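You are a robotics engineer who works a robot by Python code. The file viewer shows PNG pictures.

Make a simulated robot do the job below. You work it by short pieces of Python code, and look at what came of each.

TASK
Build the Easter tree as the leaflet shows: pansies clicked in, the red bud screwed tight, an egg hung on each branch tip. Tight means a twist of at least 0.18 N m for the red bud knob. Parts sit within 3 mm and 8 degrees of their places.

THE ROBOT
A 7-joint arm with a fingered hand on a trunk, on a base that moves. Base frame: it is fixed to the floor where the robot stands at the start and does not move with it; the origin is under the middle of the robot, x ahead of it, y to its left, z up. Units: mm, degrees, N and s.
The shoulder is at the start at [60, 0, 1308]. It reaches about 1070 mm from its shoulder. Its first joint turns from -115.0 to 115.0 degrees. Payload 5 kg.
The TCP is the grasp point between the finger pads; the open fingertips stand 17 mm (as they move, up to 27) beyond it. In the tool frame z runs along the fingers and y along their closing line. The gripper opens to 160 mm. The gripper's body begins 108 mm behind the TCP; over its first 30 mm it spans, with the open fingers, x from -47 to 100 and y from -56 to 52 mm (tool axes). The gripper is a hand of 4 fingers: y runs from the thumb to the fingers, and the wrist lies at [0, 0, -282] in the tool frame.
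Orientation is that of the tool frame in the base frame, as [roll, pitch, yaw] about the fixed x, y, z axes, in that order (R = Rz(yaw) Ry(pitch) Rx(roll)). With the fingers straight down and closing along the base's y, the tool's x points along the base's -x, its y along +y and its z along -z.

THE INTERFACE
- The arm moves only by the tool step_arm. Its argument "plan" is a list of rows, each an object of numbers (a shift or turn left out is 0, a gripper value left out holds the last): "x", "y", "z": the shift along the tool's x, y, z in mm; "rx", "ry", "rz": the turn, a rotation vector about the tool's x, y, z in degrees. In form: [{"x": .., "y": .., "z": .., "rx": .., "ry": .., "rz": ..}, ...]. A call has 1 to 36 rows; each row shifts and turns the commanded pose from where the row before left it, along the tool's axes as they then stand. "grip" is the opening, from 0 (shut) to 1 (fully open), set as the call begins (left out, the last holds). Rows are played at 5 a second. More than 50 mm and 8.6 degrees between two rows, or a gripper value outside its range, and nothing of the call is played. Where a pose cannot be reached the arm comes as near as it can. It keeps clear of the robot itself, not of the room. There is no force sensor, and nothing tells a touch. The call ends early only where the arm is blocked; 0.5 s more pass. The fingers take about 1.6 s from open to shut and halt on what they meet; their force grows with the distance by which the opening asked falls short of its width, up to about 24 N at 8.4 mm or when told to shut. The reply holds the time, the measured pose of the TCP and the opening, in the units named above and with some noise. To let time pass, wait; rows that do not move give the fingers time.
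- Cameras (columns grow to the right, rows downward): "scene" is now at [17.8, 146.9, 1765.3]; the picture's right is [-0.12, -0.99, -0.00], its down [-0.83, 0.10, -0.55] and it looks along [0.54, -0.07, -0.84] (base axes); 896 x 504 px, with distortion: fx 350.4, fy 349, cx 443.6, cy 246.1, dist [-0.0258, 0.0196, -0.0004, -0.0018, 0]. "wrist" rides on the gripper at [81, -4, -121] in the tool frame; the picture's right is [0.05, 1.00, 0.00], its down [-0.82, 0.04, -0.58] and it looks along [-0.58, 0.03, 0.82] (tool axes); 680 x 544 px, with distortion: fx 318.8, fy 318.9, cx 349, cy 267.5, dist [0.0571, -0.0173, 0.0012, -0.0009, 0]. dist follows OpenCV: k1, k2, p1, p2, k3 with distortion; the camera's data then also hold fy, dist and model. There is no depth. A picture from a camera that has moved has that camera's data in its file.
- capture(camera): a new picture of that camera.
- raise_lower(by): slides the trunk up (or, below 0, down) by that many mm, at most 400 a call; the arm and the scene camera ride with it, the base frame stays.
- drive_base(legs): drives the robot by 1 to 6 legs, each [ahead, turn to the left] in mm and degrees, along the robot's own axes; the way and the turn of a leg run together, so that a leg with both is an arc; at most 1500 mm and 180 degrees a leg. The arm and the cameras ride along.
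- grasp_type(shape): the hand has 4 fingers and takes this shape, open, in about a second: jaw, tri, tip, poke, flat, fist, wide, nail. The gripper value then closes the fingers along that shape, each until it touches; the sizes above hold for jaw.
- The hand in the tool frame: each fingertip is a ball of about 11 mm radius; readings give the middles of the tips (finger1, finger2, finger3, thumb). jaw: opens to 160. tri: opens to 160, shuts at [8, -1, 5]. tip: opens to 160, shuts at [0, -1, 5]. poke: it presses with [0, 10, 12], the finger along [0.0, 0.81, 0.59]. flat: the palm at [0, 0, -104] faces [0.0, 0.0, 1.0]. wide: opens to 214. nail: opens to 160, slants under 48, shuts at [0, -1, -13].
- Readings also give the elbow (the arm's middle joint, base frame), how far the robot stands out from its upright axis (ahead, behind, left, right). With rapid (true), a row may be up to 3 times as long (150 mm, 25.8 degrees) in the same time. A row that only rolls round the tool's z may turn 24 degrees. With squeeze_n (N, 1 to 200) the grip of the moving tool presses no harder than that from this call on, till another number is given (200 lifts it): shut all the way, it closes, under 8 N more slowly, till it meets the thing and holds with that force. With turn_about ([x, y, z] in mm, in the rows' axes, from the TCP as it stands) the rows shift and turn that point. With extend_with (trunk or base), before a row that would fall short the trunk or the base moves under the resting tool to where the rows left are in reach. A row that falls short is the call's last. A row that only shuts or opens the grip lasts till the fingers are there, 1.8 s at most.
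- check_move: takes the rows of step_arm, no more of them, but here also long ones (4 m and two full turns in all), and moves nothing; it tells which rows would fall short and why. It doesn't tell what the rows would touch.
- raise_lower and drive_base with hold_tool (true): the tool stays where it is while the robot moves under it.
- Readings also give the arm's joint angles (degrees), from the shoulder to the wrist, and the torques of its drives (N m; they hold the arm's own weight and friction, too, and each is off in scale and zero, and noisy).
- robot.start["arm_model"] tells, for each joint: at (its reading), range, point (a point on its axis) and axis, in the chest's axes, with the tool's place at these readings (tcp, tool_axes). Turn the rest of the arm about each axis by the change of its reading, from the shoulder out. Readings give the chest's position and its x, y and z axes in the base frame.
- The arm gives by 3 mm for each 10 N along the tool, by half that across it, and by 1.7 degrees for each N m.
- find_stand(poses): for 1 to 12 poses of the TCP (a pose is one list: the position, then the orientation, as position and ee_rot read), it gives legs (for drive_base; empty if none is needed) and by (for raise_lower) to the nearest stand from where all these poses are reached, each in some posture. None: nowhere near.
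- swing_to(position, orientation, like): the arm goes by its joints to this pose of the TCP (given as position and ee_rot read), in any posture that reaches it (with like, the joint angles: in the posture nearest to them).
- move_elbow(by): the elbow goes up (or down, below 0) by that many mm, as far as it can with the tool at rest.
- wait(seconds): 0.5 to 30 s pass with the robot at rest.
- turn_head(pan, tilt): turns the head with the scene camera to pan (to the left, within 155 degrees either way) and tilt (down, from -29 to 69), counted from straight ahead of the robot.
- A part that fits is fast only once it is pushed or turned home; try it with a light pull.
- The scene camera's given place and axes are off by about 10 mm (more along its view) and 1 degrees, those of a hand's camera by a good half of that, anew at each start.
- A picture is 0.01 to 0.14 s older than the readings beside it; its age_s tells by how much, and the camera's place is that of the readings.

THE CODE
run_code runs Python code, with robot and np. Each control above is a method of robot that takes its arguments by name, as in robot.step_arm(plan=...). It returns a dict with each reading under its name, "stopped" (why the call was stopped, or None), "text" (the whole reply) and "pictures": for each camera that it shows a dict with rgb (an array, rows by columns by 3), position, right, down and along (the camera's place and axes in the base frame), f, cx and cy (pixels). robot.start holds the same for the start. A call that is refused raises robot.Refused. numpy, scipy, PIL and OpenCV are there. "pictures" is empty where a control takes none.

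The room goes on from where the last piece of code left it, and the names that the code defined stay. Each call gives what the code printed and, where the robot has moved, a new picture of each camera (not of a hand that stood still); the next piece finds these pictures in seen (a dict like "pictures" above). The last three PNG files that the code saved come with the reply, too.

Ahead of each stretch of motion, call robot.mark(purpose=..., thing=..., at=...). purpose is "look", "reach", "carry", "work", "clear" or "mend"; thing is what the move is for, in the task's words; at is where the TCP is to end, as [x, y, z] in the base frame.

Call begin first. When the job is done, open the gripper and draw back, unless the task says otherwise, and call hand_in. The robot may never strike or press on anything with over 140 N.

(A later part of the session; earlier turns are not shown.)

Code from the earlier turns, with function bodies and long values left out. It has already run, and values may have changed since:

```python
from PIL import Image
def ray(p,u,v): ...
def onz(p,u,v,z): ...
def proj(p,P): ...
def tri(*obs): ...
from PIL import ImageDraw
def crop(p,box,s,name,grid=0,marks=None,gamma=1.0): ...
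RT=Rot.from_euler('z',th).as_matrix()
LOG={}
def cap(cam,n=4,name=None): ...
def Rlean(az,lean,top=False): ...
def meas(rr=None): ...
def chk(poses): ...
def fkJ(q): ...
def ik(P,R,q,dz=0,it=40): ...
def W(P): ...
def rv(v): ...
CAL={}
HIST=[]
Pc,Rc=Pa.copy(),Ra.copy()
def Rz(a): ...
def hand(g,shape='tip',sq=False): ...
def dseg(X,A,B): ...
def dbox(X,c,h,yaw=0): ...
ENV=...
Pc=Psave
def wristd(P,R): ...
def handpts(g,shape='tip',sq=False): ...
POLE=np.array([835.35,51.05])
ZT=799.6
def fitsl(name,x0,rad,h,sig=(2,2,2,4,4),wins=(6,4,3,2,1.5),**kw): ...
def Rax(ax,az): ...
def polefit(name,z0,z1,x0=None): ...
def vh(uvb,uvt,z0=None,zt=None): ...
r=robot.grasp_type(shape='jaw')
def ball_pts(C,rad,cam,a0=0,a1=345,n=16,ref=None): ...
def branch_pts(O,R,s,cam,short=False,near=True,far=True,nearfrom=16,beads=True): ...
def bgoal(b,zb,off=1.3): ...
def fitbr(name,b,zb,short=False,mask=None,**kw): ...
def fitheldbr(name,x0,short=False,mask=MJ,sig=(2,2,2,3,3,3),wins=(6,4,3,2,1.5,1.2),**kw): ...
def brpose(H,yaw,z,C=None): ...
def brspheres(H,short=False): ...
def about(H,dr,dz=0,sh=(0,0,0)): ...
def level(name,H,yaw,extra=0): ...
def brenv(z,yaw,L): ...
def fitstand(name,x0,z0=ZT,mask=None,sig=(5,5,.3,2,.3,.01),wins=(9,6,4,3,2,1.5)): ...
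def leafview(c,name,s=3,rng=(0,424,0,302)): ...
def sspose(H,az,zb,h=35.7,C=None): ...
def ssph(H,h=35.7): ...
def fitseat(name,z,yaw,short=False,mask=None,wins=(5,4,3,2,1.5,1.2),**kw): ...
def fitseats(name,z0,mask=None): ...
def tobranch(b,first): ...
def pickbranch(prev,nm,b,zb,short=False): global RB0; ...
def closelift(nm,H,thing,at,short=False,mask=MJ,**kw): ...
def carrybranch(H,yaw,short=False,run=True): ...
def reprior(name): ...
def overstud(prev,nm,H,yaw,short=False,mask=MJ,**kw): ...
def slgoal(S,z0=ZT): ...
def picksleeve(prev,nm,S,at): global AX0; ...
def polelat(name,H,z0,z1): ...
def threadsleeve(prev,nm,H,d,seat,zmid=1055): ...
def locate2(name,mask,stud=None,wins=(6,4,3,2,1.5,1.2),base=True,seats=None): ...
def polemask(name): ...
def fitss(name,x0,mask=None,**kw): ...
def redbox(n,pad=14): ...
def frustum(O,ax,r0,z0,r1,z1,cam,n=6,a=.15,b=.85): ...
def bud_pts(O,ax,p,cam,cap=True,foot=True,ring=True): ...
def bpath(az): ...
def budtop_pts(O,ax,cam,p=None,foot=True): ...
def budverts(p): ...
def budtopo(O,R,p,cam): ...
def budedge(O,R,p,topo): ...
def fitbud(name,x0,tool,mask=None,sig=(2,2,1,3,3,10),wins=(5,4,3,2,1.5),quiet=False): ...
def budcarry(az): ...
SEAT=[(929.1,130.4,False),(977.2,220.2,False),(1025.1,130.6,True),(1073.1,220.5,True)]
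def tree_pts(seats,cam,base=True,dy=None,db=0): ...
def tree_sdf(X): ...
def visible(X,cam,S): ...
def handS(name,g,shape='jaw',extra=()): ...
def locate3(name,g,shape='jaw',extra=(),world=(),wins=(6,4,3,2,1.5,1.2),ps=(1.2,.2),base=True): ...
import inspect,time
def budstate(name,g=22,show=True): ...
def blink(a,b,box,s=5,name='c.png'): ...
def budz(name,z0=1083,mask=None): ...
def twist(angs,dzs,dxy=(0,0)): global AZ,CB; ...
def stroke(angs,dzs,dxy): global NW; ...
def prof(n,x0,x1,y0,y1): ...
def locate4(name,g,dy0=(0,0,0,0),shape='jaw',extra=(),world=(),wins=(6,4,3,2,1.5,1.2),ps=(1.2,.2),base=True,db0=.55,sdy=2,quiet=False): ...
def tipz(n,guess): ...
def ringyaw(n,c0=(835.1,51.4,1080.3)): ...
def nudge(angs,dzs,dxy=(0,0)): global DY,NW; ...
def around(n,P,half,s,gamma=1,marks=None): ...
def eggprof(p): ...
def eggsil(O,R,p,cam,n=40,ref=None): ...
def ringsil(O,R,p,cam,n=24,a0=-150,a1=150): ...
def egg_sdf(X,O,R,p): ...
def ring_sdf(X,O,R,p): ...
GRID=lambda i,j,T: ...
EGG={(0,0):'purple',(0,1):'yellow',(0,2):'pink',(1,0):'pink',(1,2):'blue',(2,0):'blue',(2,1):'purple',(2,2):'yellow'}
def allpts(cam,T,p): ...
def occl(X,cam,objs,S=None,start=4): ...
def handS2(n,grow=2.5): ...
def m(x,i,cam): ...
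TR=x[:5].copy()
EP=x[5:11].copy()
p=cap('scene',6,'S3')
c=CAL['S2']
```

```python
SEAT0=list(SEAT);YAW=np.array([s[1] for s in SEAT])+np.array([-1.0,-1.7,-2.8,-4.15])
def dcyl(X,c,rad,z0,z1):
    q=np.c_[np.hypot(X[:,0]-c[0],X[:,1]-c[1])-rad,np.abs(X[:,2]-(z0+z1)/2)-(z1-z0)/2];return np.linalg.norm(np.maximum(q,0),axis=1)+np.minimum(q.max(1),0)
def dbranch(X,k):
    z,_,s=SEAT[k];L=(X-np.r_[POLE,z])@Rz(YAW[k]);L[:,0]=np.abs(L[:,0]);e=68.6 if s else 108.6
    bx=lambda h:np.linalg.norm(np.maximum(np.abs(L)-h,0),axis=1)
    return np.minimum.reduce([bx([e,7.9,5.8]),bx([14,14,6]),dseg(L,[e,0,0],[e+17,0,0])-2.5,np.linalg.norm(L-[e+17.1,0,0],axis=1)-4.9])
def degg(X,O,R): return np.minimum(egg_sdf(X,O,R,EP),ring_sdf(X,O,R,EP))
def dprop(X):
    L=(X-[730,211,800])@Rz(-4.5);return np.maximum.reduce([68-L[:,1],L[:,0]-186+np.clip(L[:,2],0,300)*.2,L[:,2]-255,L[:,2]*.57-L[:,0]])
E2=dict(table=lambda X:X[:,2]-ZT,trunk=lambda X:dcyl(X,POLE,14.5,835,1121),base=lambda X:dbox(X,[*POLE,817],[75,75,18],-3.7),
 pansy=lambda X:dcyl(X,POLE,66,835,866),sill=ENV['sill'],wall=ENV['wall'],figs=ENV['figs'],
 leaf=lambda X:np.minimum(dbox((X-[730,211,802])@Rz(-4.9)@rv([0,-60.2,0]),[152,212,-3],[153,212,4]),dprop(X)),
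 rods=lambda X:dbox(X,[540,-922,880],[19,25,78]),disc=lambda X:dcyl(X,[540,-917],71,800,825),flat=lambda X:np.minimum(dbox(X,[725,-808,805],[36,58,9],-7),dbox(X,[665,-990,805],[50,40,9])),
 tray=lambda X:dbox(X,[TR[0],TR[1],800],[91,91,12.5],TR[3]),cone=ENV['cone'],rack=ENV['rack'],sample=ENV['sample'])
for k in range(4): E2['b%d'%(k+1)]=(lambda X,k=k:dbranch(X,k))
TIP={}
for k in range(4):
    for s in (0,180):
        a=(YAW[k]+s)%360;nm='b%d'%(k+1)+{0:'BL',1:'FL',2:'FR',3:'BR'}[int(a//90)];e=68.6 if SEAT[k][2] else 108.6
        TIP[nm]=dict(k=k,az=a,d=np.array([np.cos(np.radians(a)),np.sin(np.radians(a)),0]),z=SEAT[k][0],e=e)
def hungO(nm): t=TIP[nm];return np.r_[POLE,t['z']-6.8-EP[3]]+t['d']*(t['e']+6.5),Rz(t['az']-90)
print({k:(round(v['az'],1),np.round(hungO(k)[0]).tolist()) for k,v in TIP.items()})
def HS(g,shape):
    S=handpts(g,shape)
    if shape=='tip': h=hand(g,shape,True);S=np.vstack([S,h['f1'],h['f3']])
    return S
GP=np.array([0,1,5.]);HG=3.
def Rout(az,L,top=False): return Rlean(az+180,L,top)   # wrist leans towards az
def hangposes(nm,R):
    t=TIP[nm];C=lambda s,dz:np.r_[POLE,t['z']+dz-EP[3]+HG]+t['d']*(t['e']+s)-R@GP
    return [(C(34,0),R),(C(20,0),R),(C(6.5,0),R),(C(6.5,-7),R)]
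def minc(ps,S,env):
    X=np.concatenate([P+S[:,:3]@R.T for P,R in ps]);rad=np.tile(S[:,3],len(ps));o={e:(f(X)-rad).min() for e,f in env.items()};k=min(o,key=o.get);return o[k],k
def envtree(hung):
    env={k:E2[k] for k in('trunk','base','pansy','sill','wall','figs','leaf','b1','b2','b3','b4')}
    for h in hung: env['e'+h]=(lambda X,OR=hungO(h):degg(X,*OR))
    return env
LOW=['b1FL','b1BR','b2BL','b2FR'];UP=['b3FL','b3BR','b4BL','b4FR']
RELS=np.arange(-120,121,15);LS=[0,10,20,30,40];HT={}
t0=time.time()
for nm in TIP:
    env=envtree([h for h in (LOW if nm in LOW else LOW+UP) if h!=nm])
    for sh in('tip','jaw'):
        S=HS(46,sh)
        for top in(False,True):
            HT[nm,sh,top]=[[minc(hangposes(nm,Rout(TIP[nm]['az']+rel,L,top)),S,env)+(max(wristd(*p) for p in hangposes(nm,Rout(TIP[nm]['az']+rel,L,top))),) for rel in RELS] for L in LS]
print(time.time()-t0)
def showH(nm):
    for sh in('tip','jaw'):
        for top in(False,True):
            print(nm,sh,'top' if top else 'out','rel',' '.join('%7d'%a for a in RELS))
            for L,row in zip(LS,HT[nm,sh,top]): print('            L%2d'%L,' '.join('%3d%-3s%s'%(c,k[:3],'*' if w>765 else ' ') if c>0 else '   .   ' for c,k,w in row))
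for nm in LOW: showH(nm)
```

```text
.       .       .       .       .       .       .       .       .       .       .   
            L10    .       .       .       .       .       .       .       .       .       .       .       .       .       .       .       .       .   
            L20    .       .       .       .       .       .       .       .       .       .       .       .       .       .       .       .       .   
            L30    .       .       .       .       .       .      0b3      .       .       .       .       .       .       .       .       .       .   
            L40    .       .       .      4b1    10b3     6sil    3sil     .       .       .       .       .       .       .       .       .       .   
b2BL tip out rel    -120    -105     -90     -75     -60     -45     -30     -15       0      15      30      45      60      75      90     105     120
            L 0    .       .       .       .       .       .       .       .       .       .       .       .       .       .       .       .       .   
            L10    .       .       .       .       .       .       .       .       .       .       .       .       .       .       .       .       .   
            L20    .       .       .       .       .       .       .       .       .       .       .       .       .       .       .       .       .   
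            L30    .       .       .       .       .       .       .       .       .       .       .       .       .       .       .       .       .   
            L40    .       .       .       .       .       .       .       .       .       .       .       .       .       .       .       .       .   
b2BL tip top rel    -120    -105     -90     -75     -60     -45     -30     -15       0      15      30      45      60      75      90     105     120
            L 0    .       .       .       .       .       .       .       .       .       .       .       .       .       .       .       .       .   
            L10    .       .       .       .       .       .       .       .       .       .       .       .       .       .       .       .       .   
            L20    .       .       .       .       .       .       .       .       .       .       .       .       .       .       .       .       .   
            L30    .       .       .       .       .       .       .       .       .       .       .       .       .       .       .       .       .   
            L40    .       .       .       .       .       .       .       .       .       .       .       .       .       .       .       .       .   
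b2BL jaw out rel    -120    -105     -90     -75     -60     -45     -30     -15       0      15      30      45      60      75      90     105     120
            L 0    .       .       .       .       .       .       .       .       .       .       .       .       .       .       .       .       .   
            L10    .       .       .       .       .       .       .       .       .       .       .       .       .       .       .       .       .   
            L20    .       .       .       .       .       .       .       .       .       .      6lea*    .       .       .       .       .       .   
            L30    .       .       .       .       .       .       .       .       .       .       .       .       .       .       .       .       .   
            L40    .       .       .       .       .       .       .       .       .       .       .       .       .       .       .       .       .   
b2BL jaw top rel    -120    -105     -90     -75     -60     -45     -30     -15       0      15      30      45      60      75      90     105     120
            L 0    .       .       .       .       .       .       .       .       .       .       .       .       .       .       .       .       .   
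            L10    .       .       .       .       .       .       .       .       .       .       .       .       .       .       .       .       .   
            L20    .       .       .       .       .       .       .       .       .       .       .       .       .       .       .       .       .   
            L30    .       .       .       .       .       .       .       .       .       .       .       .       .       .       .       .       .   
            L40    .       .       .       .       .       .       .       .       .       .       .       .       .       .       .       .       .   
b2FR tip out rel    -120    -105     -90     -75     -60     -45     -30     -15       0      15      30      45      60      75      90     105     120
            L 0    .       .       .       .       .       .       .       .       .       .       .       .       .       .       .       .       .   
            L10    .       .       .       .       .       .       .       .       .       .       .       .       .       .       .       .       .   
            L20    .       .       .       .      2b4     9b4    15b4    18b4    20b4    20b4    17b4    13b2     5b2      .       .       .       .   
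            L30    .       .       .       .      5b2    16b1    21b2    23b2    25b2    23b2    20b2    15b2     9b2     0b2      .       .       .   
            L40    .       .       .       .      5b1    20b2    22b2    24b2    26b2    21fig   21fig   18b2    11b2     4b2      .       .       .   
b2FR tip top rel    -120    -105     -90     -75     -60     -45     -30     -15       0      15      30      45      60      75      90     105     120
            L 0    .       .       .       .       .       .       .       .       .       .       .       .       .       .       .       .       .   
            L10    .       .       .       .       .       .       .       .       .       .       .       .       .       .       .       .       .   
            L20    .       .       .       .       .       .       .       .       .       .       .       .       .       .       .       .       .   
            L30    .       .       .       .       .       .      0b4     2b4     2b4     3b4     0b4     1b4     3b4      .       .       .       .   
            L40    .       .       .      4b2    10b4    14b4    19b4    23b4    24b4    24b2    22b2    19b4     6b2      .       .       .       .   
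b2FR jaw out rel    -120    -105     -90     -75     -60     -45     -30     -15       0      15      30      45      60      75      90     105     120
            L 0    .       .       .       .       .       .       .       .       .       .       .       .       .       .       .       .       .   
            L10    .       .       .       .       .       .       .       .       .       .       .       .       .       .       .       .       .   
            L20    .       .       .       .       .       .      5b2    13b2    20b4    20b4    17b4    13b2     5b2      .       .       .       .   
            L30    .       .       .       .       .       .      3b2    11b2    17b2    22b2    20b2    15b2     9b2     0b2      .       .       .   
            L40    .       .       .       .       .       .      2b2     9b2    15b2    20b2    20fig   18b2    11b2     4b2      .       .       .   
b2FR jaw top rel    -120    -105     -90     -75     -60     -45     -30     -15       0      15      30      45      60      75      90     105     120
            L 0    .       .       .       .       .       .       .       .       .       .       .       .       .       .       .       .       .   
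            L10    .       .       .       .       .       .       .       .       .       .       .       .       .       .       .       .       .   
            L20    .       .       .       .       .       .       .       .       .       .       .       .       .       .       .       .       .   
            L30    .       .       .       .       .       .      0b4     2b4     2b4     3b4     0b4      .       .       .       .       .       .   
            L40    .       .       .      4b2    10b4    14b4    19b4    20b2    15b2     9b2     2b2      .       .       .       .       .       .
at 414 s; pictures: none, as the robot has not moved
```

```python
for nm in TIP:
    L=[]
    for sh in('tip','jaw'):
        for top in(False,True):
            for Ln,row in zip(LS,HT[nm,sh,top]):
                for rel,(c,k,w) in zip(RELS,row): L.append((round(c),k,sh,'top' if top else 'out',int(rel),Ln,round(w)))
    for sh in('tip','jaw'): print(nm,sorted([l for l in L if l[2]==sh and l[5]<=30],key=lambda a:-a[0])[:4])
def envtray(present):
    env={k:E2[k] for k in('table','tray','rods','disc','flat')}
    for e in present: env['g%d%d'%e]=(lambda X,O=GRID(*e,TR):degg(X,O,Rz(TR[3])))
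    return env
def pickposes(e,R,hg=HG):
    P=GRID(*e,TR)+[0,0,hg]-R@GP;return [(P+np.array([0,0,s])-R[:,2]*s*.0,R) for s in(0,10,22,38,55)]
def picktab(e,present,sh,top=False,Ls=(0,10,20,30),g=46):
    env=envtray([p for p in present if p!=e]);S=HS(g,sh);print('egg',e,EGG[e],sh,'top' if top else 'out')
    for L in Ls:
        print('  L%2d'%L,' '.join(('%3d:%2d%s'%(az,c,k) if c>1 else '') for az in range(0,360,15) for c,k in [minc(pickposes(e,Rout(az+TR[3],L,top)),S,env)]))
for e in [(0,1),(2,2),(1,2),(2,0)]:
    for sh in('tip','jaw'): picktab(e,list(EGG),sh)
```

```text
b1FL [(4, 'b3', 'tip', 'top', 60, 30, 456), (3, 'leaf', 'tip', 'out', 60, 30, 455), (1, 'b3', 'tip', 'top', 30, 30, 512), (0, 'b1', 'tip', 'out', 75, 30, 442)]
b1FL [(9, 'b1', 'jaw', 'out', 60, 30, 455), (7, 'leaf', 'jaw', 'out', 45, 30, 479), (6, 'leaf', 'jaw', 'out', 60, 20, 485), (4, 'leaf', 'jaw', 'out', 30, 30, 510)]
b1BR [(6, 'b1', 'tip', 'out', -60, 30, 595), (3, 'b3', 'tip', 'out', -60, 20, 605), (0, 'sill', 'tip', 'out', -45, 30, 631), (-1, 'b3', 'tip', 'top', 60, 20, 742)]
b1BR [(0, 'b3', 'jaw', 'top', -30, 30, 665), (-1, 'b3', 'jaw', 'top', -45, 30, 629), (-2, 'b3', 'jaw', 'out', 0, 10, 669), (-2, 'b3', 'jaw', 'out', 15, 10, 679)]
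b2FR [(25, 'b2', 'tip', 'out', 0, 30, 355), (24, 'b2', 'tip', 'out', -15, 30, 344), (23, 'b2', 'tip', 'out', 15, 30, 378), (21, 'b2', 'tip', 'out', -30, 30, 345)]
b2FR [(23, 'b2', 'jaw', 'out', 15, 30, 378), (21, 'b2', 'jaw', 'out', 30, 30, 408), (20, 'b4', 'jaw', 'out', 0, 20, 387), (20, 'b4', 'jaw', 'out', 15, 20, 401)]
b2BL [(-7, 'b4', 'tip', 'top', 30, 10, 752), (-8, 'b4', 'tip', 'top', 45, 10, 743), (-8, 'leaf', 'tip', 'top', 45, 20, 773), (-8, 'leaf', 'tip', 'top', 45, 30, 804)]
b2BL [(6, 'leaf', 'jaw', 'out', 30, 20, 789), (-2, 'b4', 'jaw', 'out', 15, 10, 758), (-4, 'b4', 'jaw', 'out', 30, 10, 751), (-6, 'b4', 'jaw', 'out', 45, 10, 741)]
b3FL [(23, 'leaf', 'tip', 'top', 0, 30, 563), (21, 'b3', 'tip', 'top', -30, 30, 631), (21, 'leaf', 'tip', 'top', -15, 30, 599), (14, 'eb4BL', 'tip', 'top', -45, 30, 658)]
b3FL [(23, 'b3', 'jaw', 'out', 0, 10, 552), (23, 'b3', 'jaw', 'out', 15, 30, 524), (22, 'b3', 'jaw', 'out', 15, 20, 528), (21, 'b3', 'jaw', 'out', 15, 10, 539)]
b3BR [(25, 'b3', 'tip', 'out', 0, 30, 686), (24, 'b3', 'tip', 'out', 0, 20, 658), (23, 'b3', 'tip', 'out', 15, 30, 713), (22, 'b3', 'tip', 'out', 15, 20, 678)]
b3BR [(23, 'b3', 'jaw', 'out', 0, 10, 632), (23, 'b3', 'jaw', 'out', 15, 30, 713), (23, 'b3', 'jaw', 'top', -15, 30, 651), (22, 'b3', 'jaw', 'out', 15, 20, 678)]
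b4FR [(25, 'b4', 'tip', 'out', 0, 30, 366), (25, 'b4', 'tip', 'top', 0, 30, 365), (24, 'b4', 'tip', 'out', 0, 20, 407), (24, 'b4', 'tip', 'top', 0, 20, 406)]
b4FR [(23, 'b4', 'jaw', 'out', 0, 10, 452), (23, 'b4', 'jaw', 'out', 15, 30, 386), (23, 'b4', 'jaw', 'top', 0, 10, 452), (23, 'b4', 'jaw', 'top', -15, 30, 357)]
b4BL [(19, 'wall', 'tip', 'out', 0, 0, 672), (17, 'wall', 'tip', 'out', 0, 10, 720), (6, 'wall', 'tip', 'out', -15, 10, 722), (5, 'b3', 'tip', 'top', 45, 30, 760)]
b4BL [(22, 'b4', 'jaw', 'out', 0, 0, 672), (21, 'b4', 'jaw', 'out', 15, 10, 716), (21, 'b4', 'jaw', 'top', -15, 10, 721), (20, 'b4', 'jaw', 'out', 15, 0, 671)]
egg (0, 1) yellow tip out
  L 0        90: 6tray        210: 1g02  240: 6tray 255: 6tray 270: 6tray 285: 6tray 300: 6tray  330: 1g00 
  L10        90: 1tray          240: 1g12 255: 5tray 270: 5tray 285: 5tray 300: 5tray 315: 3g10  
  L20                225: 1g12  255: 4g12 270: 5tray 285: 5tray 300: 5tray 315: 5g02  
  L30                   270: 4table 285: 4table 300: 4table   
egg (0, 1) yellow jaw out
  L 0        90: 4g10           255: 4g00 270: 6tray 285: 4g02    
  L10                  255: 3tray      
  L20                        
  L30                        
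egg (2, 2) yellow tip out
  L 0    30: 1g21  45: 5flat  60: 1g12    120: 1g12 135: 6tray 150: 2g21    210: 2g10  240: 2g01       
  L10          135: 5tray              
  L20          135: 5g21              
  L30                        
egg (2, 2) yellow jaw out
  L 0    30: 1g21  45: 6tray  60: 1g12                   
  L10     45: 5tray  60: 3g12                   
  L20     45: 2tray  60: 2tray                   
  L30                        
egg (1, 2) blue tip out
  L 0      60: 1g02        180: 6tray           
  L10             180: 1tray           
  L20   15: 4disc  30: 4disc  45: 1g01                    
  L30   15: 4table  30: 4table  45: 3tray                    
egg (1, 2) blue jaw out
  L 0   0: 6tray  15: 4g22           180: 4g21           345: 4g02
  L10                        345: 3tray
  L20                        
  L30                        
egg (2, 0) blue tip out
  L 0    30: 2g21  45: 6tray  60: 1g10    120: 1g10 135: 6tray 150: 1g21    210: 1g21 225: 6tray 240: 2g10    300: 2g01  330: 2g12 
  L10    30: 4g21  45: 5tray  60: 3g10     135: 5tray 150: 3g21     225: 5tray     300: 1tray   
  L20    30: 5g21  45: 5tray  60: 3g10     135: 5tray 150: 3g21     225: 2g21        
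  L30    30: 4table  45: 4table  60: 3g10     135: 2g10 150: 3g21             
egg (2, 0) blue jaw out
  L 0         120: 1g10 135: 6tray 150: 1g21             
  L10          135: 5tray 150: 3g21             
  L20          135: 2tray 150: 2tray             
  L30
at 414 s; pictures: none, as the robot has not moved
```

```python
from scipy.optimize import minimize
def eggR(nm,phi,tau,dl): return Rz(TIP[nm]['az']-90+dl)@rv([0,phi,0])@rv([tau,0,0])
def graspR(rel,L,top): return Rout(90+rel,L,top)      # tool in the egg's frame; +y of the egg points outward along the branch
def hangps(nm,rel,L,top,phi,tau,dl,hg=HG,S=((29,0),(18,0),(6.5,0),(6.5,-7))):
    t=TIP[nm];E=eggR(nm,phi,tau,dl);R=E@graspR(rel,L,top);off=E@np.array([0,0,hg-EP[3]])-R@GP
    return [(np.r_[POLE,t['z']+dz]+t['d']*(t['e']+s)+off,R) for s,dz in S]
def softmin(ps,S,env,k=1.5):
    X=np.concatenate([P+S[:,:3]@R.T for P,R in ps]);rad=np.tile(S[:,3],len(ps));v=np.array([(f(X)-rad).min() for f in env.values()]);return v.min()
HSS={sh:HS(46,sh) for sh in('tip','jaw')}
def searchH(nm,sh,top,Lmax,n=10,seed=0,lam=(.12,.25,.25),hung=()):
    env=envtree(hung);rng=np.random.default_rng(seed);S=HSS[sh]
    def cost(p):
        ps=hangps(nm,p[0],p[1],top,*p[2:]);c=softmin(ps,S,env)
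        return -min(c,20)+lam[0]*abs(p[2])+lam[1]*abs(p[3])+lam[2]*abs(p[4])+max(0,abs(p[1])-Lmax)+max(0,abs(p[2])-35)+max(0,abs(p[3])-20)+max(0,abs(p[4])-12)
    C=np.c_[rng.uniform(-90,90,500),rng.uniform(-5,Lmax,500),rng.uniform(-35,35,500),rng.uniform(-18,18,500),rng.uniform(-8,8,500)];v=[cost(p) for p in C];out=[]
    for i in np.argsort(v)[:n]:
        s=minimize(cost,C[i],method='Nelder-Mead',options=dict(maxfev=250,initial_simplex=C[i]+np.vstack([np.zeros(5),np.eye(5)*6])));ps=hangps(nm,s.x[0],s.x[1],top,*s.x[2:])
        c,k=minc(ps,S,env);out.append((round(s.fun,1),round(c,1),k,np.round(s.x).astype(int).tolist(),round(max(wristd(*p) for p in ps))))
    out.sort();res=[]
    for o in out:
        if all(abs(o[3][0]-q[3][0])>15 or abs(o[3][2]-q[3][2])>12 for q in res): res.append(o)
    return res[:3]
t0=time.time()
for nm in ['b2BL','b1BR','b1FL']:
    for sh,Lm in(('tip',25),('jaw',15)):
        for top in(False,True): print(nm,sh,top,[(float(a),float(b),k,p,w) for a,b,k,p,w in searchH(nm,sh,top,Lm,n=5)])
print(time.time()-t0)
```

```text
b2BL tip False [(6.4, -1.4, 'b3', [-54, 1, -18, -11, 0], 752), (9.5, -9.2, 'b4', [-25, 1, 2, 0, 0], 714), (13.5, -11.0, 'b4', [-32, 3, -19, 0, 1], 710)]
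b2BL tip True [(-0.6, 3.7, 'b4', [46, 9, -1, -12, 0], 784), (-0.2, 2.1, 'leaf', [27, 25, -8, -4, 0], 822), (2.1, 2.5, 'wall', [-17, 7, -12, -13, 0], 789)]
b2BL jaw False [(-11.5, 12.0, 'wall', [17, 15, -4, -1, 0], 775), (-5.2, 10.5, 'leaf', [40, 10, -5, -7, -12], 780)]
b2BL jaw True [(0.8, 0.7, 'wall', [36, 14, 5, -3, 0], 777), (1.1, 3.3, 'b4', [-9, 15, -15, -1, -9], 785), (2.3, 2.2, 'b4', [28, 15, -11, -12, 0], 816)]
b1BR tip False [(-13.1, 17.0, 'sill', [-7, 15, 32, 0, 0], 590), (-9.6, 10.2, 'sill', [-57, 25, 1, 2, 0], 594)]
b1BR tip True [(-7.1, 8.9, 'b3', [48, 22, 9, -3, 0], 723)]
b1BR jaw False [(-10.7, 14.2, 'pansy', [-6, 15, 28, 0, 0], 597), (-5.4, 5.7, 'sill', [-2, 13, 3, 0, 0], 664)]
b1BR jaw True [(-5.8, 10.0, 'sill', [-18, 8, 35, 0, 0], 554), (-3.2, 6.4, 'b3', [25, 13, 10, -8, 0], 678), (-0.7, 3.3, 'sill', [-49, 15, -3, -9, 0], 654)]
b1FL tip False [(-10.1, 18.6, 'b1', [46, 25, -29, 20, 0], 418), (-7.8, 11.8, 'leaf', [59, 25, -3, 15, 0], 461)]
b1FL tip True [(-13.1, 18.7, 'b1', [-31, 25, -34, -6, 0], 514)]
b1FL jaw False [(-6.1, 10.1, 'leaf', [32, 14, -33, 0, 0], 432)]
b1FL jaw True [(-11.6, 18.1, 'b1', [-22, 15, -35, -9, 0], 478)]
91.55888605117798
at 414 s; pictures: none, as the robot has not moved
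```

```python
am=robot.start['arm_model'];print([(j['range']) for j in am['joints']] if 'joints' in am else am)
for p in [(17,15,False,-4,-1,0),(15,6,False,-4,-10,0)]:
    ps=hangps('b2BL',*p);print(p,minc(ps,HSS['jaw'],envtree([])),[round(wristd(*q)) for q in ps],np.round(ps[0][0]),np.round(ps[0][0]-282*ps[0][1][:,2]))
    print(chk([(Pc+[0,0,60],Rc),(ps[0][0]+[0,0,60],ps[0][1])]+ps))
```

```text
{'at': [57.32, 26.3, -36.39, 116.53, 8.75, 51.25, 149.34], 'range': [[-112.0, 112.0], [-18.0, 155.0], [-147.0, 147.0], [2.0, 147.0], [-164.0, 164.0], [-164.0, 164.0], [-172.0, 172.0]], 'point': [[60.0, 0.1, -99.9], [60.0, 0.1, 0.1], [87.7, -43.1, 104.1], [148.2, -180.8, 332.8], [128.9, -293.8, 267.7], [74.1, -471.2, 75.4], [74.1, -471.2, 5.4]], 'axis': [[0.0, -0.0001, -1.0], [0.8417, 0.5399, 0.0], [0.2392, -0.3728, 0.8966], [0.9648, -0.0131, -0.2628], [-0.205, -0.6636, -0.7195], [0.7449, -0.4417, -0.5001], [0.0001, -0.0001, -1.0]], 'slides': [False, False, False, False, False, False, False], 'tcp': [74.2, -471.3, -206.3], 'tool_axes': [[-1.0, 0.0, -0.0001], [0.0, 1.0, -0.0001], [0.0001, -0.0001, -1.0]]}
(17, 15, False, -4, -1, 0) (np.float64(12.022859410745355), 'wall') [776, 765, 754, 755] [944. 136. 948.] [ 977.  214. 1217.]
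every row is in reach
(15, 6, False, -4, -10, 0) (np.float64(6.2212380083676635), 'wall') [775, 765, 753, 754] [940. 133. 948.] [ 983.  202. 1218.]
every row is in reach
at 414 s; pictures: scene, wrist
```

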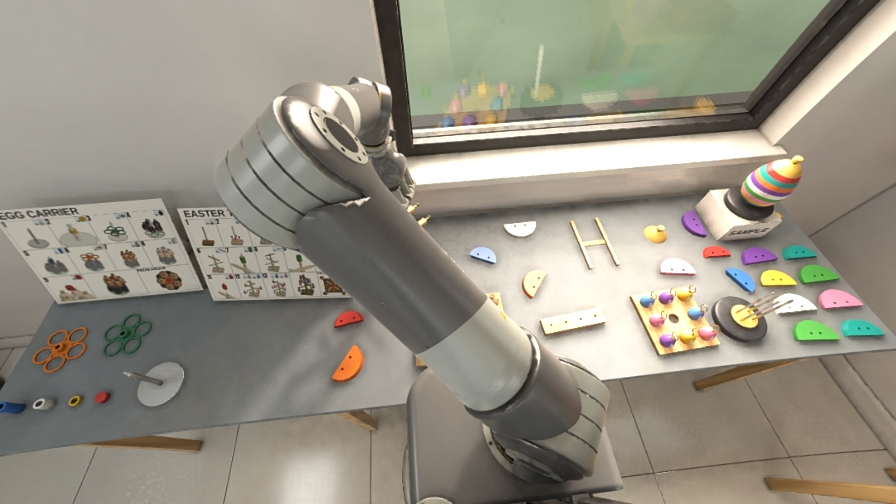

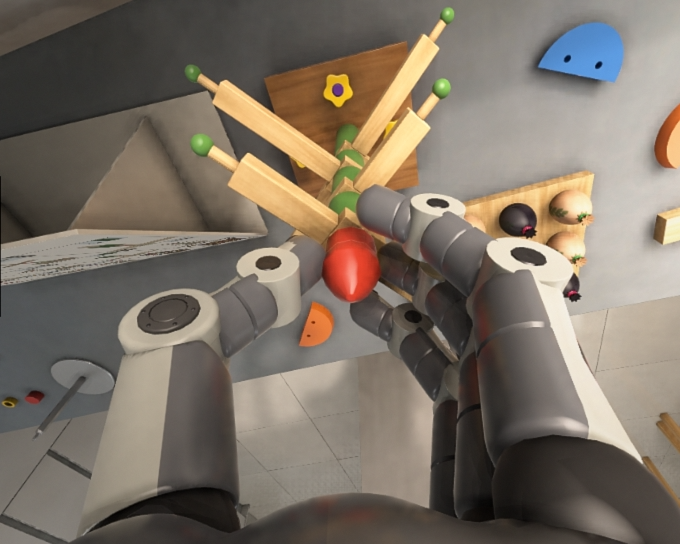

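```python
print([k for k,v in LOG.items() if v.get('cam')=='scene'])
ims=[]
for n in [k for k,v in LOG.items() if v.get('cam')=='scene']:
    p=LOG[n];c=CAL.get(n,CAL['S2'] if np.linalg.norm(p['position']-LOG['S2']['position'])<10 and p['along']@LOG['S2']['along']>.999 else p)
    P,R=meas(p['read']);uv=np.ravel(proj(c,(P+R@[30,0,-150])[None]));print(n,np.round(P),np.round(uv),np.round(np.linalg.norm(c['position']-P)))
    if 0<uv[0]<896 and 0<uv[1]<504:
        h=hand(40,'jaw');b=(int(uv[0]-70),int(uv[1]-70),int(uv[0]+70),int(uv[1]+70));ims.append(crop(p,b,5,None,marks=proj(c,P+h['cam'][:,:3]@R.T),gamma=.7))
im=Image.new('RGB',(700*min(2,len(ims)),700*((len(ims)+1)//2)))
for i,a in enumerate(ims): im.paste(a,((i%2)*700,(i//2)*700))
im.save('a.png')
```

```text
['S2', 'S3', 'S1', 'S4', 'S5', 'S6', 'S7', 'S8', 'S9']
S2 [ 322. -636. 1101.] [877. 390.] 908.0
S3 [ 836.   53. 1100.] [383. 149.] 893.0
S1 [-122. -461. 1103.] [878. 391.] 907.0
S4 [789.  58. 863.] [399. 261.] 1060.0
S5 [890.  47. 855.] [412. 198.] 1119.0
S6 [834.  -2. 880.] [439. 218.] 1065.0
S7 [723.  85. 908.] [357. 271.] 991.0
S8 [839. 105. 868.] [355. 242.] 1086.0
S9 [ 795.   99. 1121.] [343. 179.] 856.0
at 414 s; pictures: none, as the robot has not moved
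```

```python
for f,idx in (('a.png',(0,3,4,5)),('b.png',(6,7,8,1))):
    im=Image.new('RGB',(1400,1400))
    for i,k in enumerate(idx): im.paste(ims[k],((i%2)*700,(i//2)*700))
    im.save(f)
```

```text
at 414 s; pictures: a.png, b.png
```

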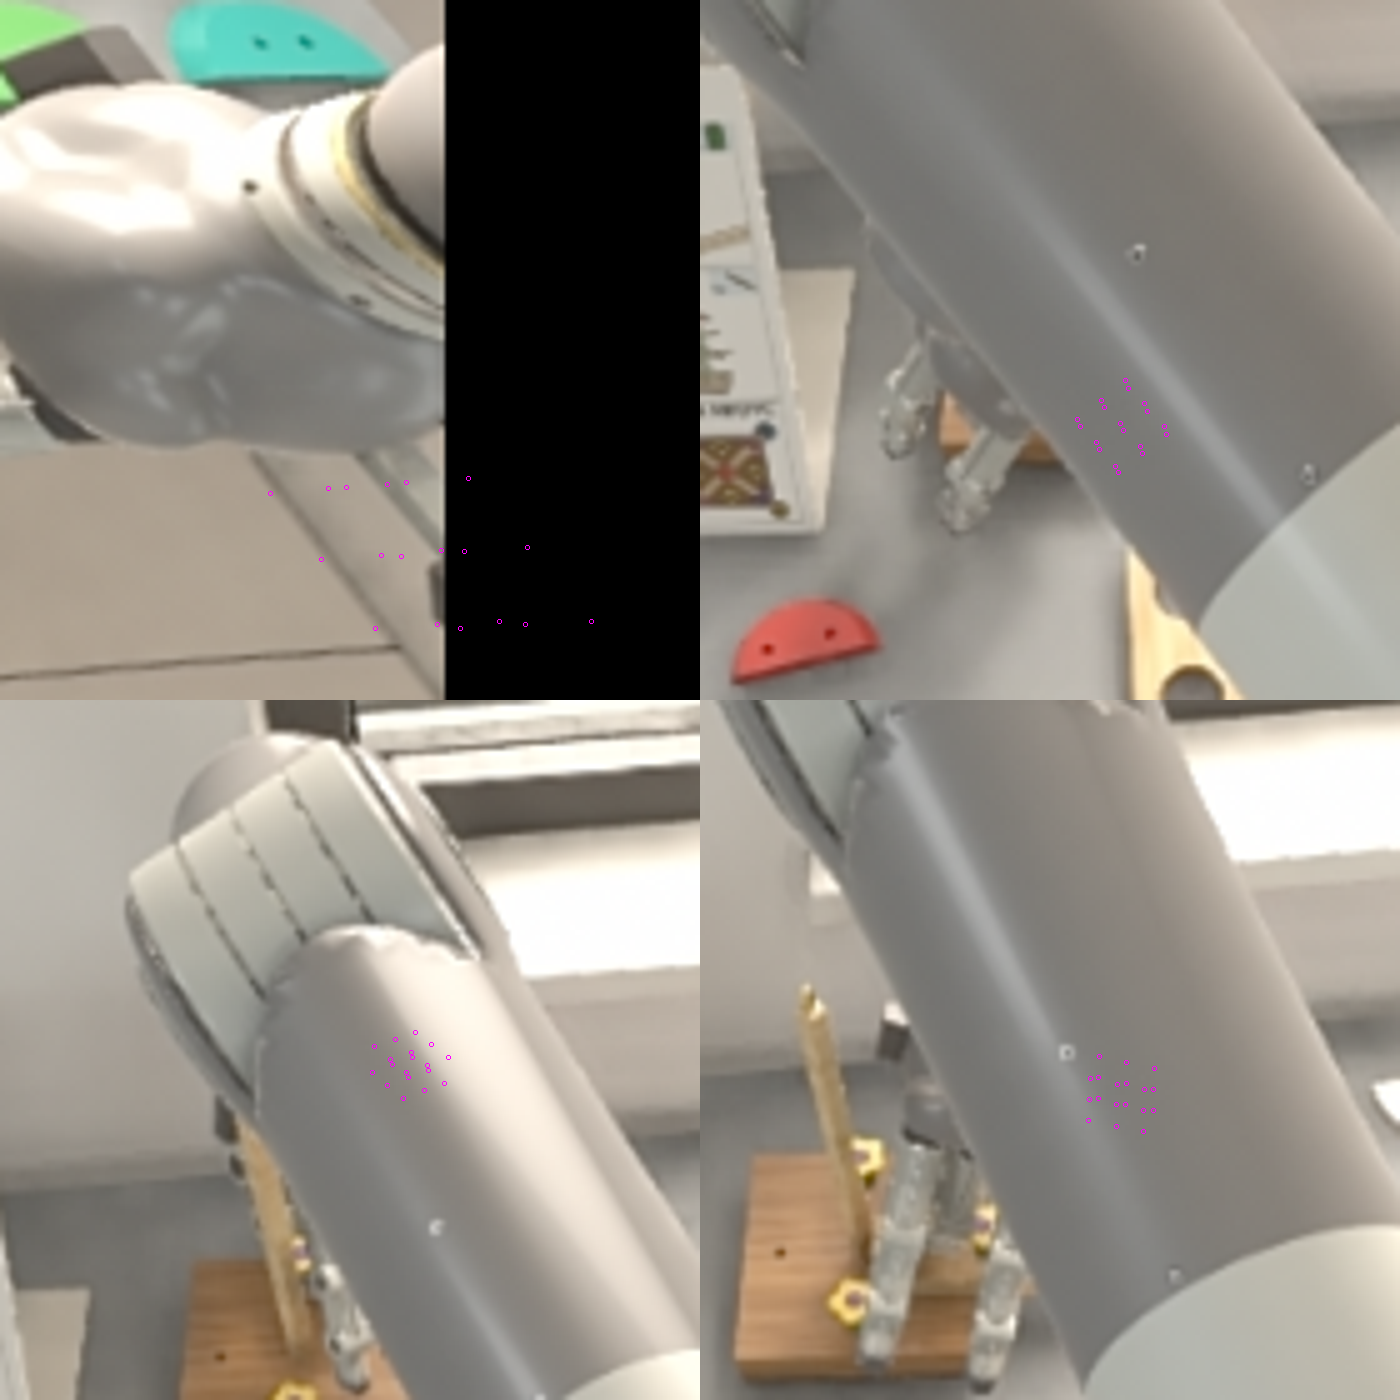

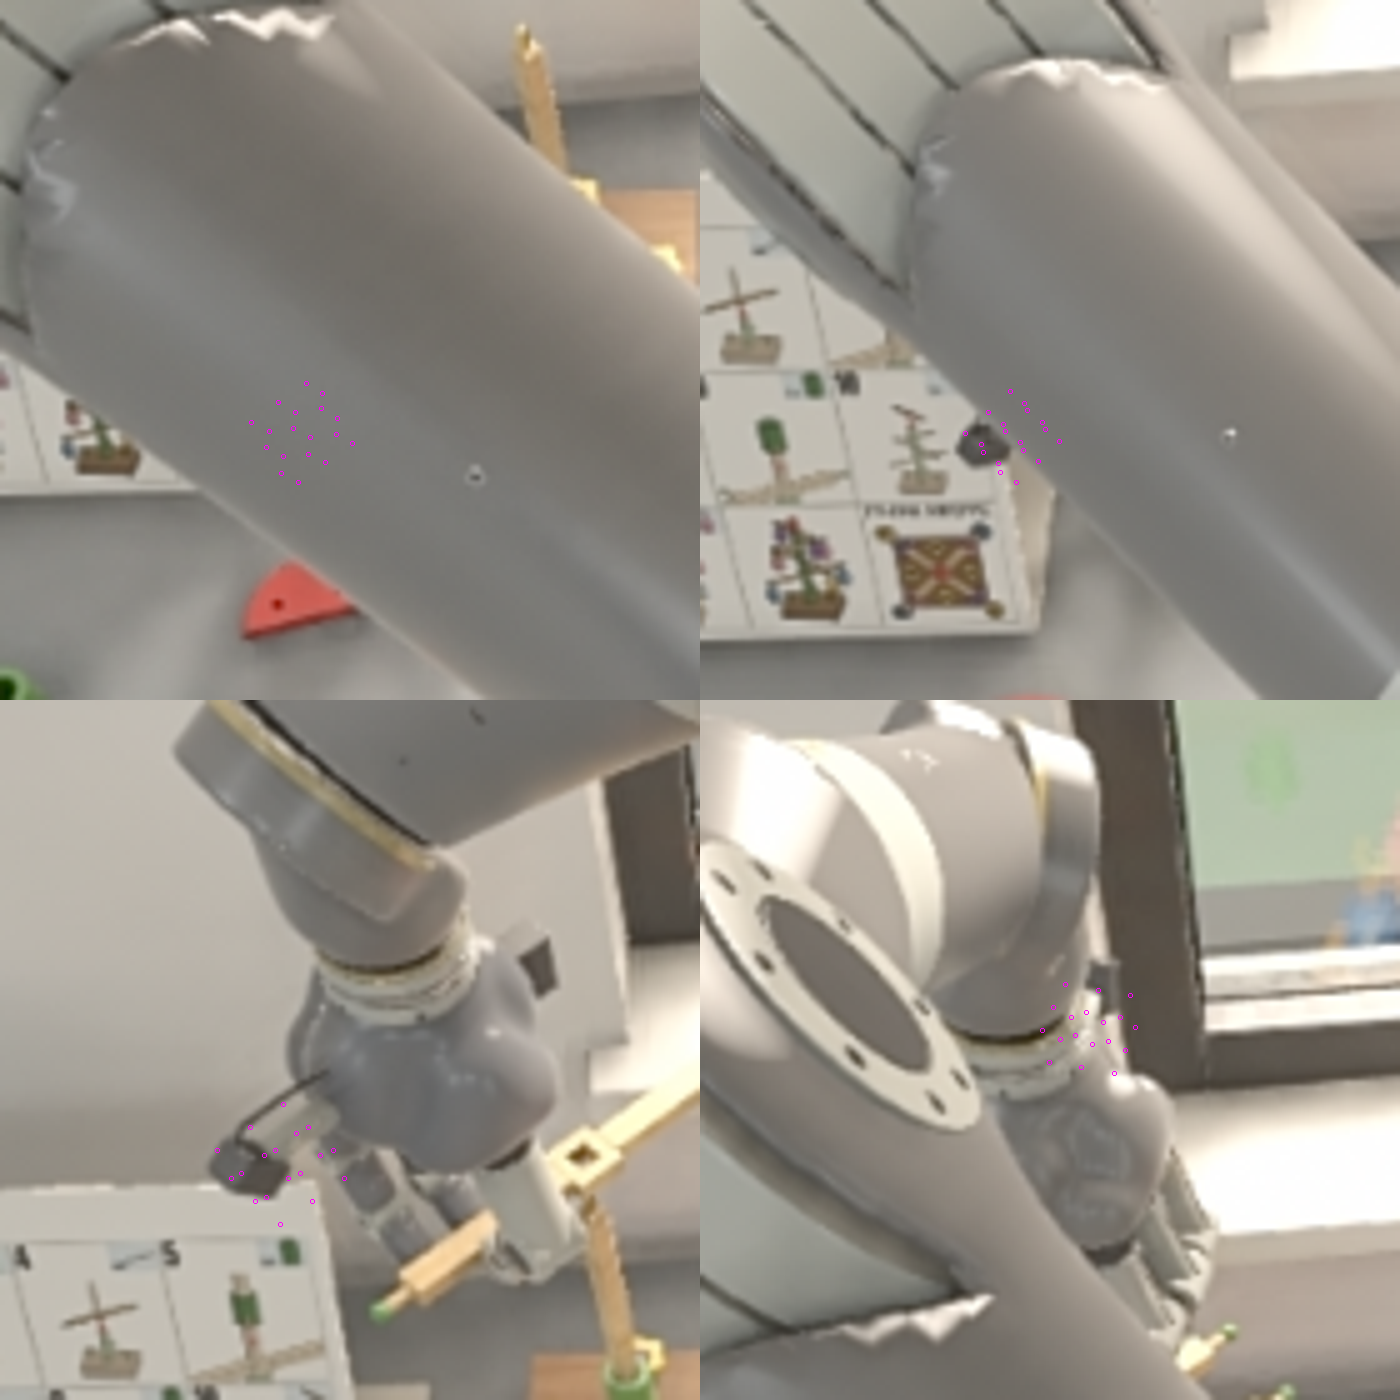

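```python
def armgeo(q,rd=None):
    rd=rd or r;c=RT.T@np.array(rd['chest position']);C=RT.T@np.array(rd['chest axes']).T
    p,Rr,J,pts=fkJ(np.array(q,float));ax=(J[3:]/np.linalg.norm(J[3:],axis=0)).T
    return pts@C.T+c,ax@C.T
ims=[]
for n in ['S9','S3']:
    p=LOG[n];c=CAL['S2'] if n!='S9' or 'S9' not in CAL else CAL['S9'];pts,ax=armgeo(p['read']['joint angles'],p['read']);P,R=meas(p['read'])
    Wp=P-282*R[:,2];print(n,p['read']['joint angles'],np.round(pts[5]),np.round(Wp),np.round(ax[5],2),np.round(ax[4],2),np.round(R,2).tolist())
    e1=R[:,2];e2=np.cross(ax[5],e1);t=np.linspace(0,2*np.pi,24,endpoint=False)[:,None]
    uv=np.ravel(proj(c,(Wp+50*R[:,2])[None]));b=(int(uv[0]-90),int(uv[1]-90),int(uv[0]+90),int(uv[1]+90));im=crop(p,b,4,None,gamma=.7);d=ImageDraw.Draw(im)
    for off,col in((-60,'red'),(-35,'orange'),(35,'cyan'),(60,'blue')):
        U=proj(c,Wp+ax[5]*off+42*(np.cos(t)*e1+np.sin(t)*e2));d.polygon([((u-b[0]+.5)*4,(v-b[1]+.5)*4) for u,v in U],outline=col)
    ims.append(im)
im=Image.new('RGB',(1440,720));im.paste(ims[0],(0,0));im.paste(ims[1],(720,0));im.save('a.png')
```

```text
S9 [2.4, 33.1, 39.7, 104.3, -45.2, 56.7, -2.8] [ 771.   94. 1402.] [ 773.   94. 1402.] [-0.5  0.7 -0.5] [ 0.5  0.6 -0.6] [[-0.64, 0.77, 0.08], [0.77, 0.64, 0.02], [-0.04, 0.07, -1.0]]
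S3 [-58.3, 45.3, -51.1, 96.5, -121.1, -68.4, -57.8] [ 836.   56. 1382.] [ 836.   55. 1382.] [ 0.2 -0.8 -0.5] [ 0.8 -0.1 -0.5] [[0.94, -0.34, 0.0], [-0.34, -0.94, -0.01], [0.0, 0.01, -1.0]]
at 414 s; pictures: a.png
```

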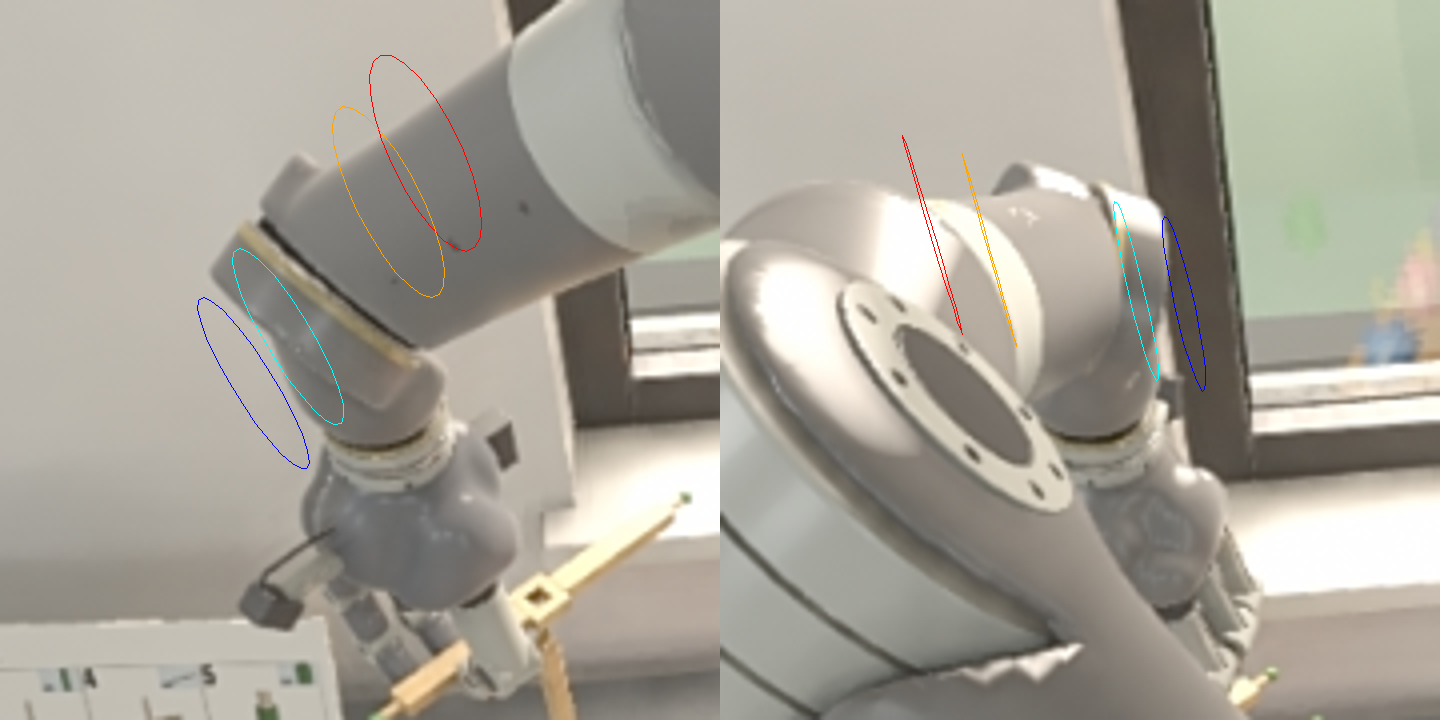

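```python
def armS(q):
    pts,ax=armgeo(q);Wp=pts[5];a=ax[5];e1=np.cross(a,ax[4]);e1/=np.linalg.norm(e1);e2=np.cross(a,e1);t=np.linspace(0,2*np.pi,14,endpoint=False)[:,None]
    disc=np.c_[Wp+a*38+31*(np.cos(t)*e1+np.sin(t)*e2),np.full(14,17)];d2=np.c_[Wp+a*15+33*(np.cos(t)*e1+np.sin(t)*e2),np.full(14,17)]
    s=np.linspace(0,1,10)[:,None];fa=np.c_[Wp+(pts[3]-Wp)*s,45+15*s];ua=np.c_[pts[3]+(pts[1]-pts[3])*s,np.full(10,62)]
    return np.vstack([disc,d2,fa,ua,np.r_[pts[3],85]])
def armclear(q,env):
    S=armS(q);o={e:round(float((f(S[:,:3])-S[:,3]).min()),1) for e,f in env.items()};k=min(o,key=o.get);return o[k],k
print(np.round(armS(np.array(r['joint angles']))[-1]))
for p in [(17,15,False,-4,-1,0),(25,12,False,-4,-3,0)]:
    ps=hangps('b2BL',*p);print(p,minc(ps,HSS['jaw'],envtree([])))
    for q in ([-25,60,0,30,-130,-110,-90],[-25,60,-40,30,-100,-110,-90],[-25,60,0,30,-50,110,-90],[-25,60,40,30,-80,110,-90]):
        q,e,pts=ik(*ps[0],q,it=200);print('  ',np.round(q),round(e,1),armclear(q,envtree([])),np.round(armgeo(q)[1][5],2))
print([ (h[2]['time'],h[2]['joint angles'][5]) for h in HIST[::6]])
```

```text
[ 485.   71. 1562.   85.]
(17, 15, False, -4, -1, 0) (np.float64(12.022859410745355), 'wall')
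   [ -33.   83.  -14.   29. -146. -100.  -86.] 0.0 (2.1, 'wall') [ 0.7 -0.6 -0.4]
   [ -39.   87.  -45.   29. -113. -103.  -92.] 0.0 (3.0, 'wall') [ 0.6 -0.7 -0.4]
   [-31.  82.  -9.  29. -32. 100.  34.] 0.0 (19.1, 'wall') [-0.1  0.7 -0.7]
   [-21.  84.  32.  29. -75. 105.  41.] 0.0 (20.6, 'wall') [-0.2  0.7 -0.7]
(25, 12, False, -4, -3, 0) (np.float64(7.8770083799675845), 'leaf')
   [ -34.   79.  -14.   36. -149.  -93.  -97.] 0.0 (11.0, 'wall') [ 0.7 -0.6 -0.4]
   [ -42.   84.  -47.   36. -115.  -97. -104.] 0.0 (12.3, 'wall') [ 0.6 -0.7 -0.4]
   [-32.  79.  -8.  36. -31.  93.  30.] 0.0 (29.0, 'wall') [-0.1  0.7 -0.7]
   [-19.  81.  33.  36. -74.  99.  38.] 0.0 (30.9, 'wall') [-0.2  0.7 -0.7]
[(15.1, -42.3), (27.5, -2.1), (34.7, -0.4), (42.9, 1.4), (49.4, -6.0), (66.6, -71.9), (72.3, -71.9), (82.0, -67.8), (96.4, -48.9), (108.5, -42.6), (121.9, -42.4), (131.4, -43.2), (139.2, -41.8), (148.7, -38.5), (161.3, 22.7), (168.8, 38.9), (180.5, 3.6), (195.9, -44.6), (212.1, 29.4), (224.2, 48.0), (235.9, 34.3), (248.4, 17.2), (263.9, -57.4), (276.7, 13.9), (289.2, -31.7), (304.6, -59.3), (318.0, -48.0), (334.1, -61.8), (346.7, -50.2), (361.8, -62.1), (369.3, -83.8), (385.6, -62.2), (397.1, -65.6), (409.2, -61.6)]
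at 414 s; pictures: none, as the robot has not moved
```

```python
def slim(S): return S
def envfor(nm,hung):
    env=envtree(hung);c=hungO(nm)[0]
    keep={'BL':('trunk','wall','sill','leaf','b2','b3','b4'),'BR':('trunk','wall','sill','pansy','b1','b2','b3','b4'),'FL':('trunk','leaf','pansy','figs','b1','b2','b3','b4'),'FR':('trunk','figs','b1','b2','b3','b4')}[nm[2:]]
    return {k:v for k,v in env.items() if k in keep or k[0]=='e'}
def pickR(az,L): return Rout(az+TR[3],L)
def joint(nm,e,present,sh,hung=(),n=4,N=700,seed=0,cap=16,lam=(.1,.2,.25),show=True,flips=(0,1)):
    env=envfor(nm,hung);envp=envtray([p for p in present if p!=e and np.hypot(p[0]-e[0],p[1]-e[1])<(1.5 if sh=='jaw' else 3)]);S=HSS[sh];rng=np.random.default_rng(seed);Sp=S[S[:,2]>-125]
    def pk(az,L,hg):
        ps=pickposes(e,pickR(az,L),hg);return minc([ps[0],ps[1],ps[3]],Sp,envp),wristd(*ps[0])
    def hg_(p,f):
        ps=hangps(nm,p[0]-90+180*f,p[1],False,p[2],p[3],p[4],p[5],S=((29,0),(17,0),(6.5,-3)));return minc(ps,S,env),[wristd(*q) for q in ps],max((q[0]-282*q[1][:,2])[0] for q in ps),(ps[0][0]-282*ps[0][1][:,2])[1]
    def cost(p,f):
        (cp,_),wp=pk(p[0],p[1],p[5]);(c,_),w,uw,ww=hg_(p,f)
        return -min(c,cap)+3*max(0,5-cp)+lam[0]*abs(p[2])+lam[1]*abs(p[3])+lam[2]*abs(p[4])+max(0,abs(p[2])-33)+max(0,abs(p[3])-16)+max(0,abs(p[4])-12)+.4*abs(p[5]-3)+2*max(0,p[5]-7)+.3*max(0,wp-765)+.3*max(0,max(w)-772)+.3*max(0,345-min(w))+.3*max(0,uw-972)*(ww>-40)
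    G=[(az,L) for az in range(0,360,8) for L in range(-24,29,8) if pk(az,L,4)[0][0]>1.5]
    C=[]
    for i in range(N):
        az,L=G[rng.integers(len(G))];p=np.r_[az,L,rng.uniform(-33,33),rng.uniform(-15,15),0,4];f=flips[rng.integers(len(flips))];C.append((cost(p,f),p,f))
    C.sort(key=lambda a:a[0]);st=[];out=[]
    for v,p,f in C:
        if all(abs((p[0]-q[0]+180)%360-180)>25 or f!=g or abs(p[2]-q[2])>25 for q,g in st): st.append((p,f))
        if len(st)>=n: break
    for p,f in st:
        s=minimize(cost,p,args=(f,),method='Nelder-Mead',options=dict(maxfev=260,initial_simplex=p+np.vstack([np.zeros(6),np.diag([5,5,6,5,4,1.5])])));x=s.x
        (cp,kp),wp=pk(x[0],x[1],x[5]);(c,k),w,uw,ww=hg_(x,f);out.append((s.fun,x,f,'%5.1f az%4.0f L%3.0f phi%3.0f tau%3.0f dl%3.0f hg%.1f flip%d | pick %.1f %s w%.0f | hang %.1f %s w%.0f-%.0f u%.0f'%(s.fun,*x,f,cp,kp,wp,c,k,min(w),max(w),uw)))
    out.sort(key=lambda a:a[0])
    if show:
        print(nm,e,EGG[e],sh)
        for o in out[:3]: print('   ',o[3])
    return out
ALL=list(EGG);wo=lambda *a:[e for e in ALL if e not in a]
t0=time.time()
joint('b2BL',(0,1),ALL,'jaw',n=2);joint('b2BL',(2,2),wo((1,2)),'jaw',n=2)
joint('b2FR',(2,2),ALL,'jaw',n=3);joint('b2FR',(0,1),ALL,'jaw',n=2)
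print(time.time()-t0)
```

```text
b2BL (0, 1) yellow jaw
     -3.7 az 283 L  2 phi-11 tau-14 dl -0 hg3.3 flip1 | pick 5.0 tray w639 | hang 7.7 b4 w750-772 u967
     -0.7 az  91 L  2 phi-10 tau-16 dl  6 hg7.0 flip0 | pick 5.0 g10 w618 | hang 8.1 b4 w750-772 u968
b2BL (2, 2) yellow jaw
     -7.4 az 293 L  9 phi -6 tau -7 dl  0 hg4.0 flip1 | pick 5.0 tray w765 | hang 9.7 b4 w750-772 u972
     -3.4 az 104 L  2 phi-12 tau-15 dl  0 hg3.0 flip0 | pick 5.0 g21 w711 | hang 7.7 b4 w751-772 u968
b2FR (2, 2) yellow jaw
     -9.4 az  50 L-19 phi 33 tau -0 dl  0 hg6.3 flip1 | pick 5.0 tray w765 | hang 14.1 b2 w379-401 u578
     -7.1 az  50 L-14 phi-30 tau-12 dl  2 hg3.3 flip1 | pick 5.0 tray w753 | hang 13.3 b2 w408-427 u716
     -6.8 az  57 L 14 phi 10 tau  1 dl 12 hg3.2 flip0 | pick 5.0 g12 w688 | hang 11.2 b2 w370-391 u651
b2FR (0, 1) yellow jaw
    -10.9 az 276 L  6 phi-11 tau-16 dl -0 hg5.0 flip1 | pick 5.0 tray w654 | hang 18.0 b4 w392-411 u700
    -10.5 az 262 L  7 phi 18 tau-13 dl  2 hg4.5 flip1 | pick 5.1 tray w657 | hang 16.0 b2 w347-368 u626
27.189785718917847
at 414 s; pictures: none, as the robot has not moved
```

```python
t0=time.time()
joint('b1FL',(2,0),wo((0,1)),'jaw',n=3);joint('b1BR',(2,0),wo((0,1)),'jaw',n=3)
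joint('b1FL',(1,2),wo((0,1),(2,2)),'jaw',n=3);joint('b1BR',(1,2),wo((0,1),(2,2)),'jaw',n=3)
print(time.time()-t0)
```

```text
b1FL (2, 0) blue jaw
     -8.1 az 133 L 20 phi-33 tau -0 dl -0 hg7.0 flip0 | pick 4.9 tray w533 | hang 13.2 leaf w420-421 u572
     -6.2 az 139 L 19 phi-33 tau 16 dl  1 hg5.7 flip0 | pick 5.0 tray w542 | hang 14.0 b1 w413-418 u621
     -0.5 az 123 L-15 phi  8 tau -3 dl  0 hg4.1 flip1 | pick 5.0 tray w691 | hang 2.4 b1 w556-557 u708
b1BR (2, 0) blue jaw
     -5.9 az 130 L 14 phi 33 tau-10 dl  0 hg3.7 flip0 | pick 5.0 g10 w555 | hang 11.6 b3 w620-633 u917
     -0.5 az 123 L-15 phi  8 tau -3 dl  0 hg4.1 flip1 | pick 5.0 tray w691 | hang 2.4 b1 w676-688 u977
     -0.5 az 126 L 11 phi -1 tau -4 dl -0 hg6.8 flip0 | pick 5.0 g10 w567 | hang 2.9 sill w690-701 u988
b1FL (1, 2) blue jaw
     -7.4 az  49 L-20 phi-20 tau-14 dl  1 hg7.0 flip1 | pick 5.0 tray w753 | hang 13.9 b1 w558-561 u669
     -5.2 az 126 L 10 phi-33 tau -0 dl -7 hg7.2 flip0 | pick 5.0 g02 w654 | hang 12.3 leaf w431-432 u604
     -5.0 az  42 L-17 phi -0 tau-14 dl  5 hg7.0 flip1 | pick 5.0 disc w735 | hang 10.6 b1 w621-623 u729
b1BR (1, 2) blue jaw
     -8.1 az  49 L-19 phi 33 tau -2 dl -0 hg6.1 flip1 | pick 4.9 tray w749 | hang 13.5 b1 w557-570 u830
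     -2.3 az  58 L  8 phi 22 tau  2 dl  5 hg6.0 flip0 | pick 5.0 tray w675 | hang 7.5 b1 w561-574 u858
      2.2 az 141 L -1 phi 33 tau -6 dl  0 hg3.0 flip0 | pick 5.2 tray w705 | hang 2.3 b1 w536-548 u826
27.103057146072388
at 414 s; pictures: none, as the robot has not moved
```

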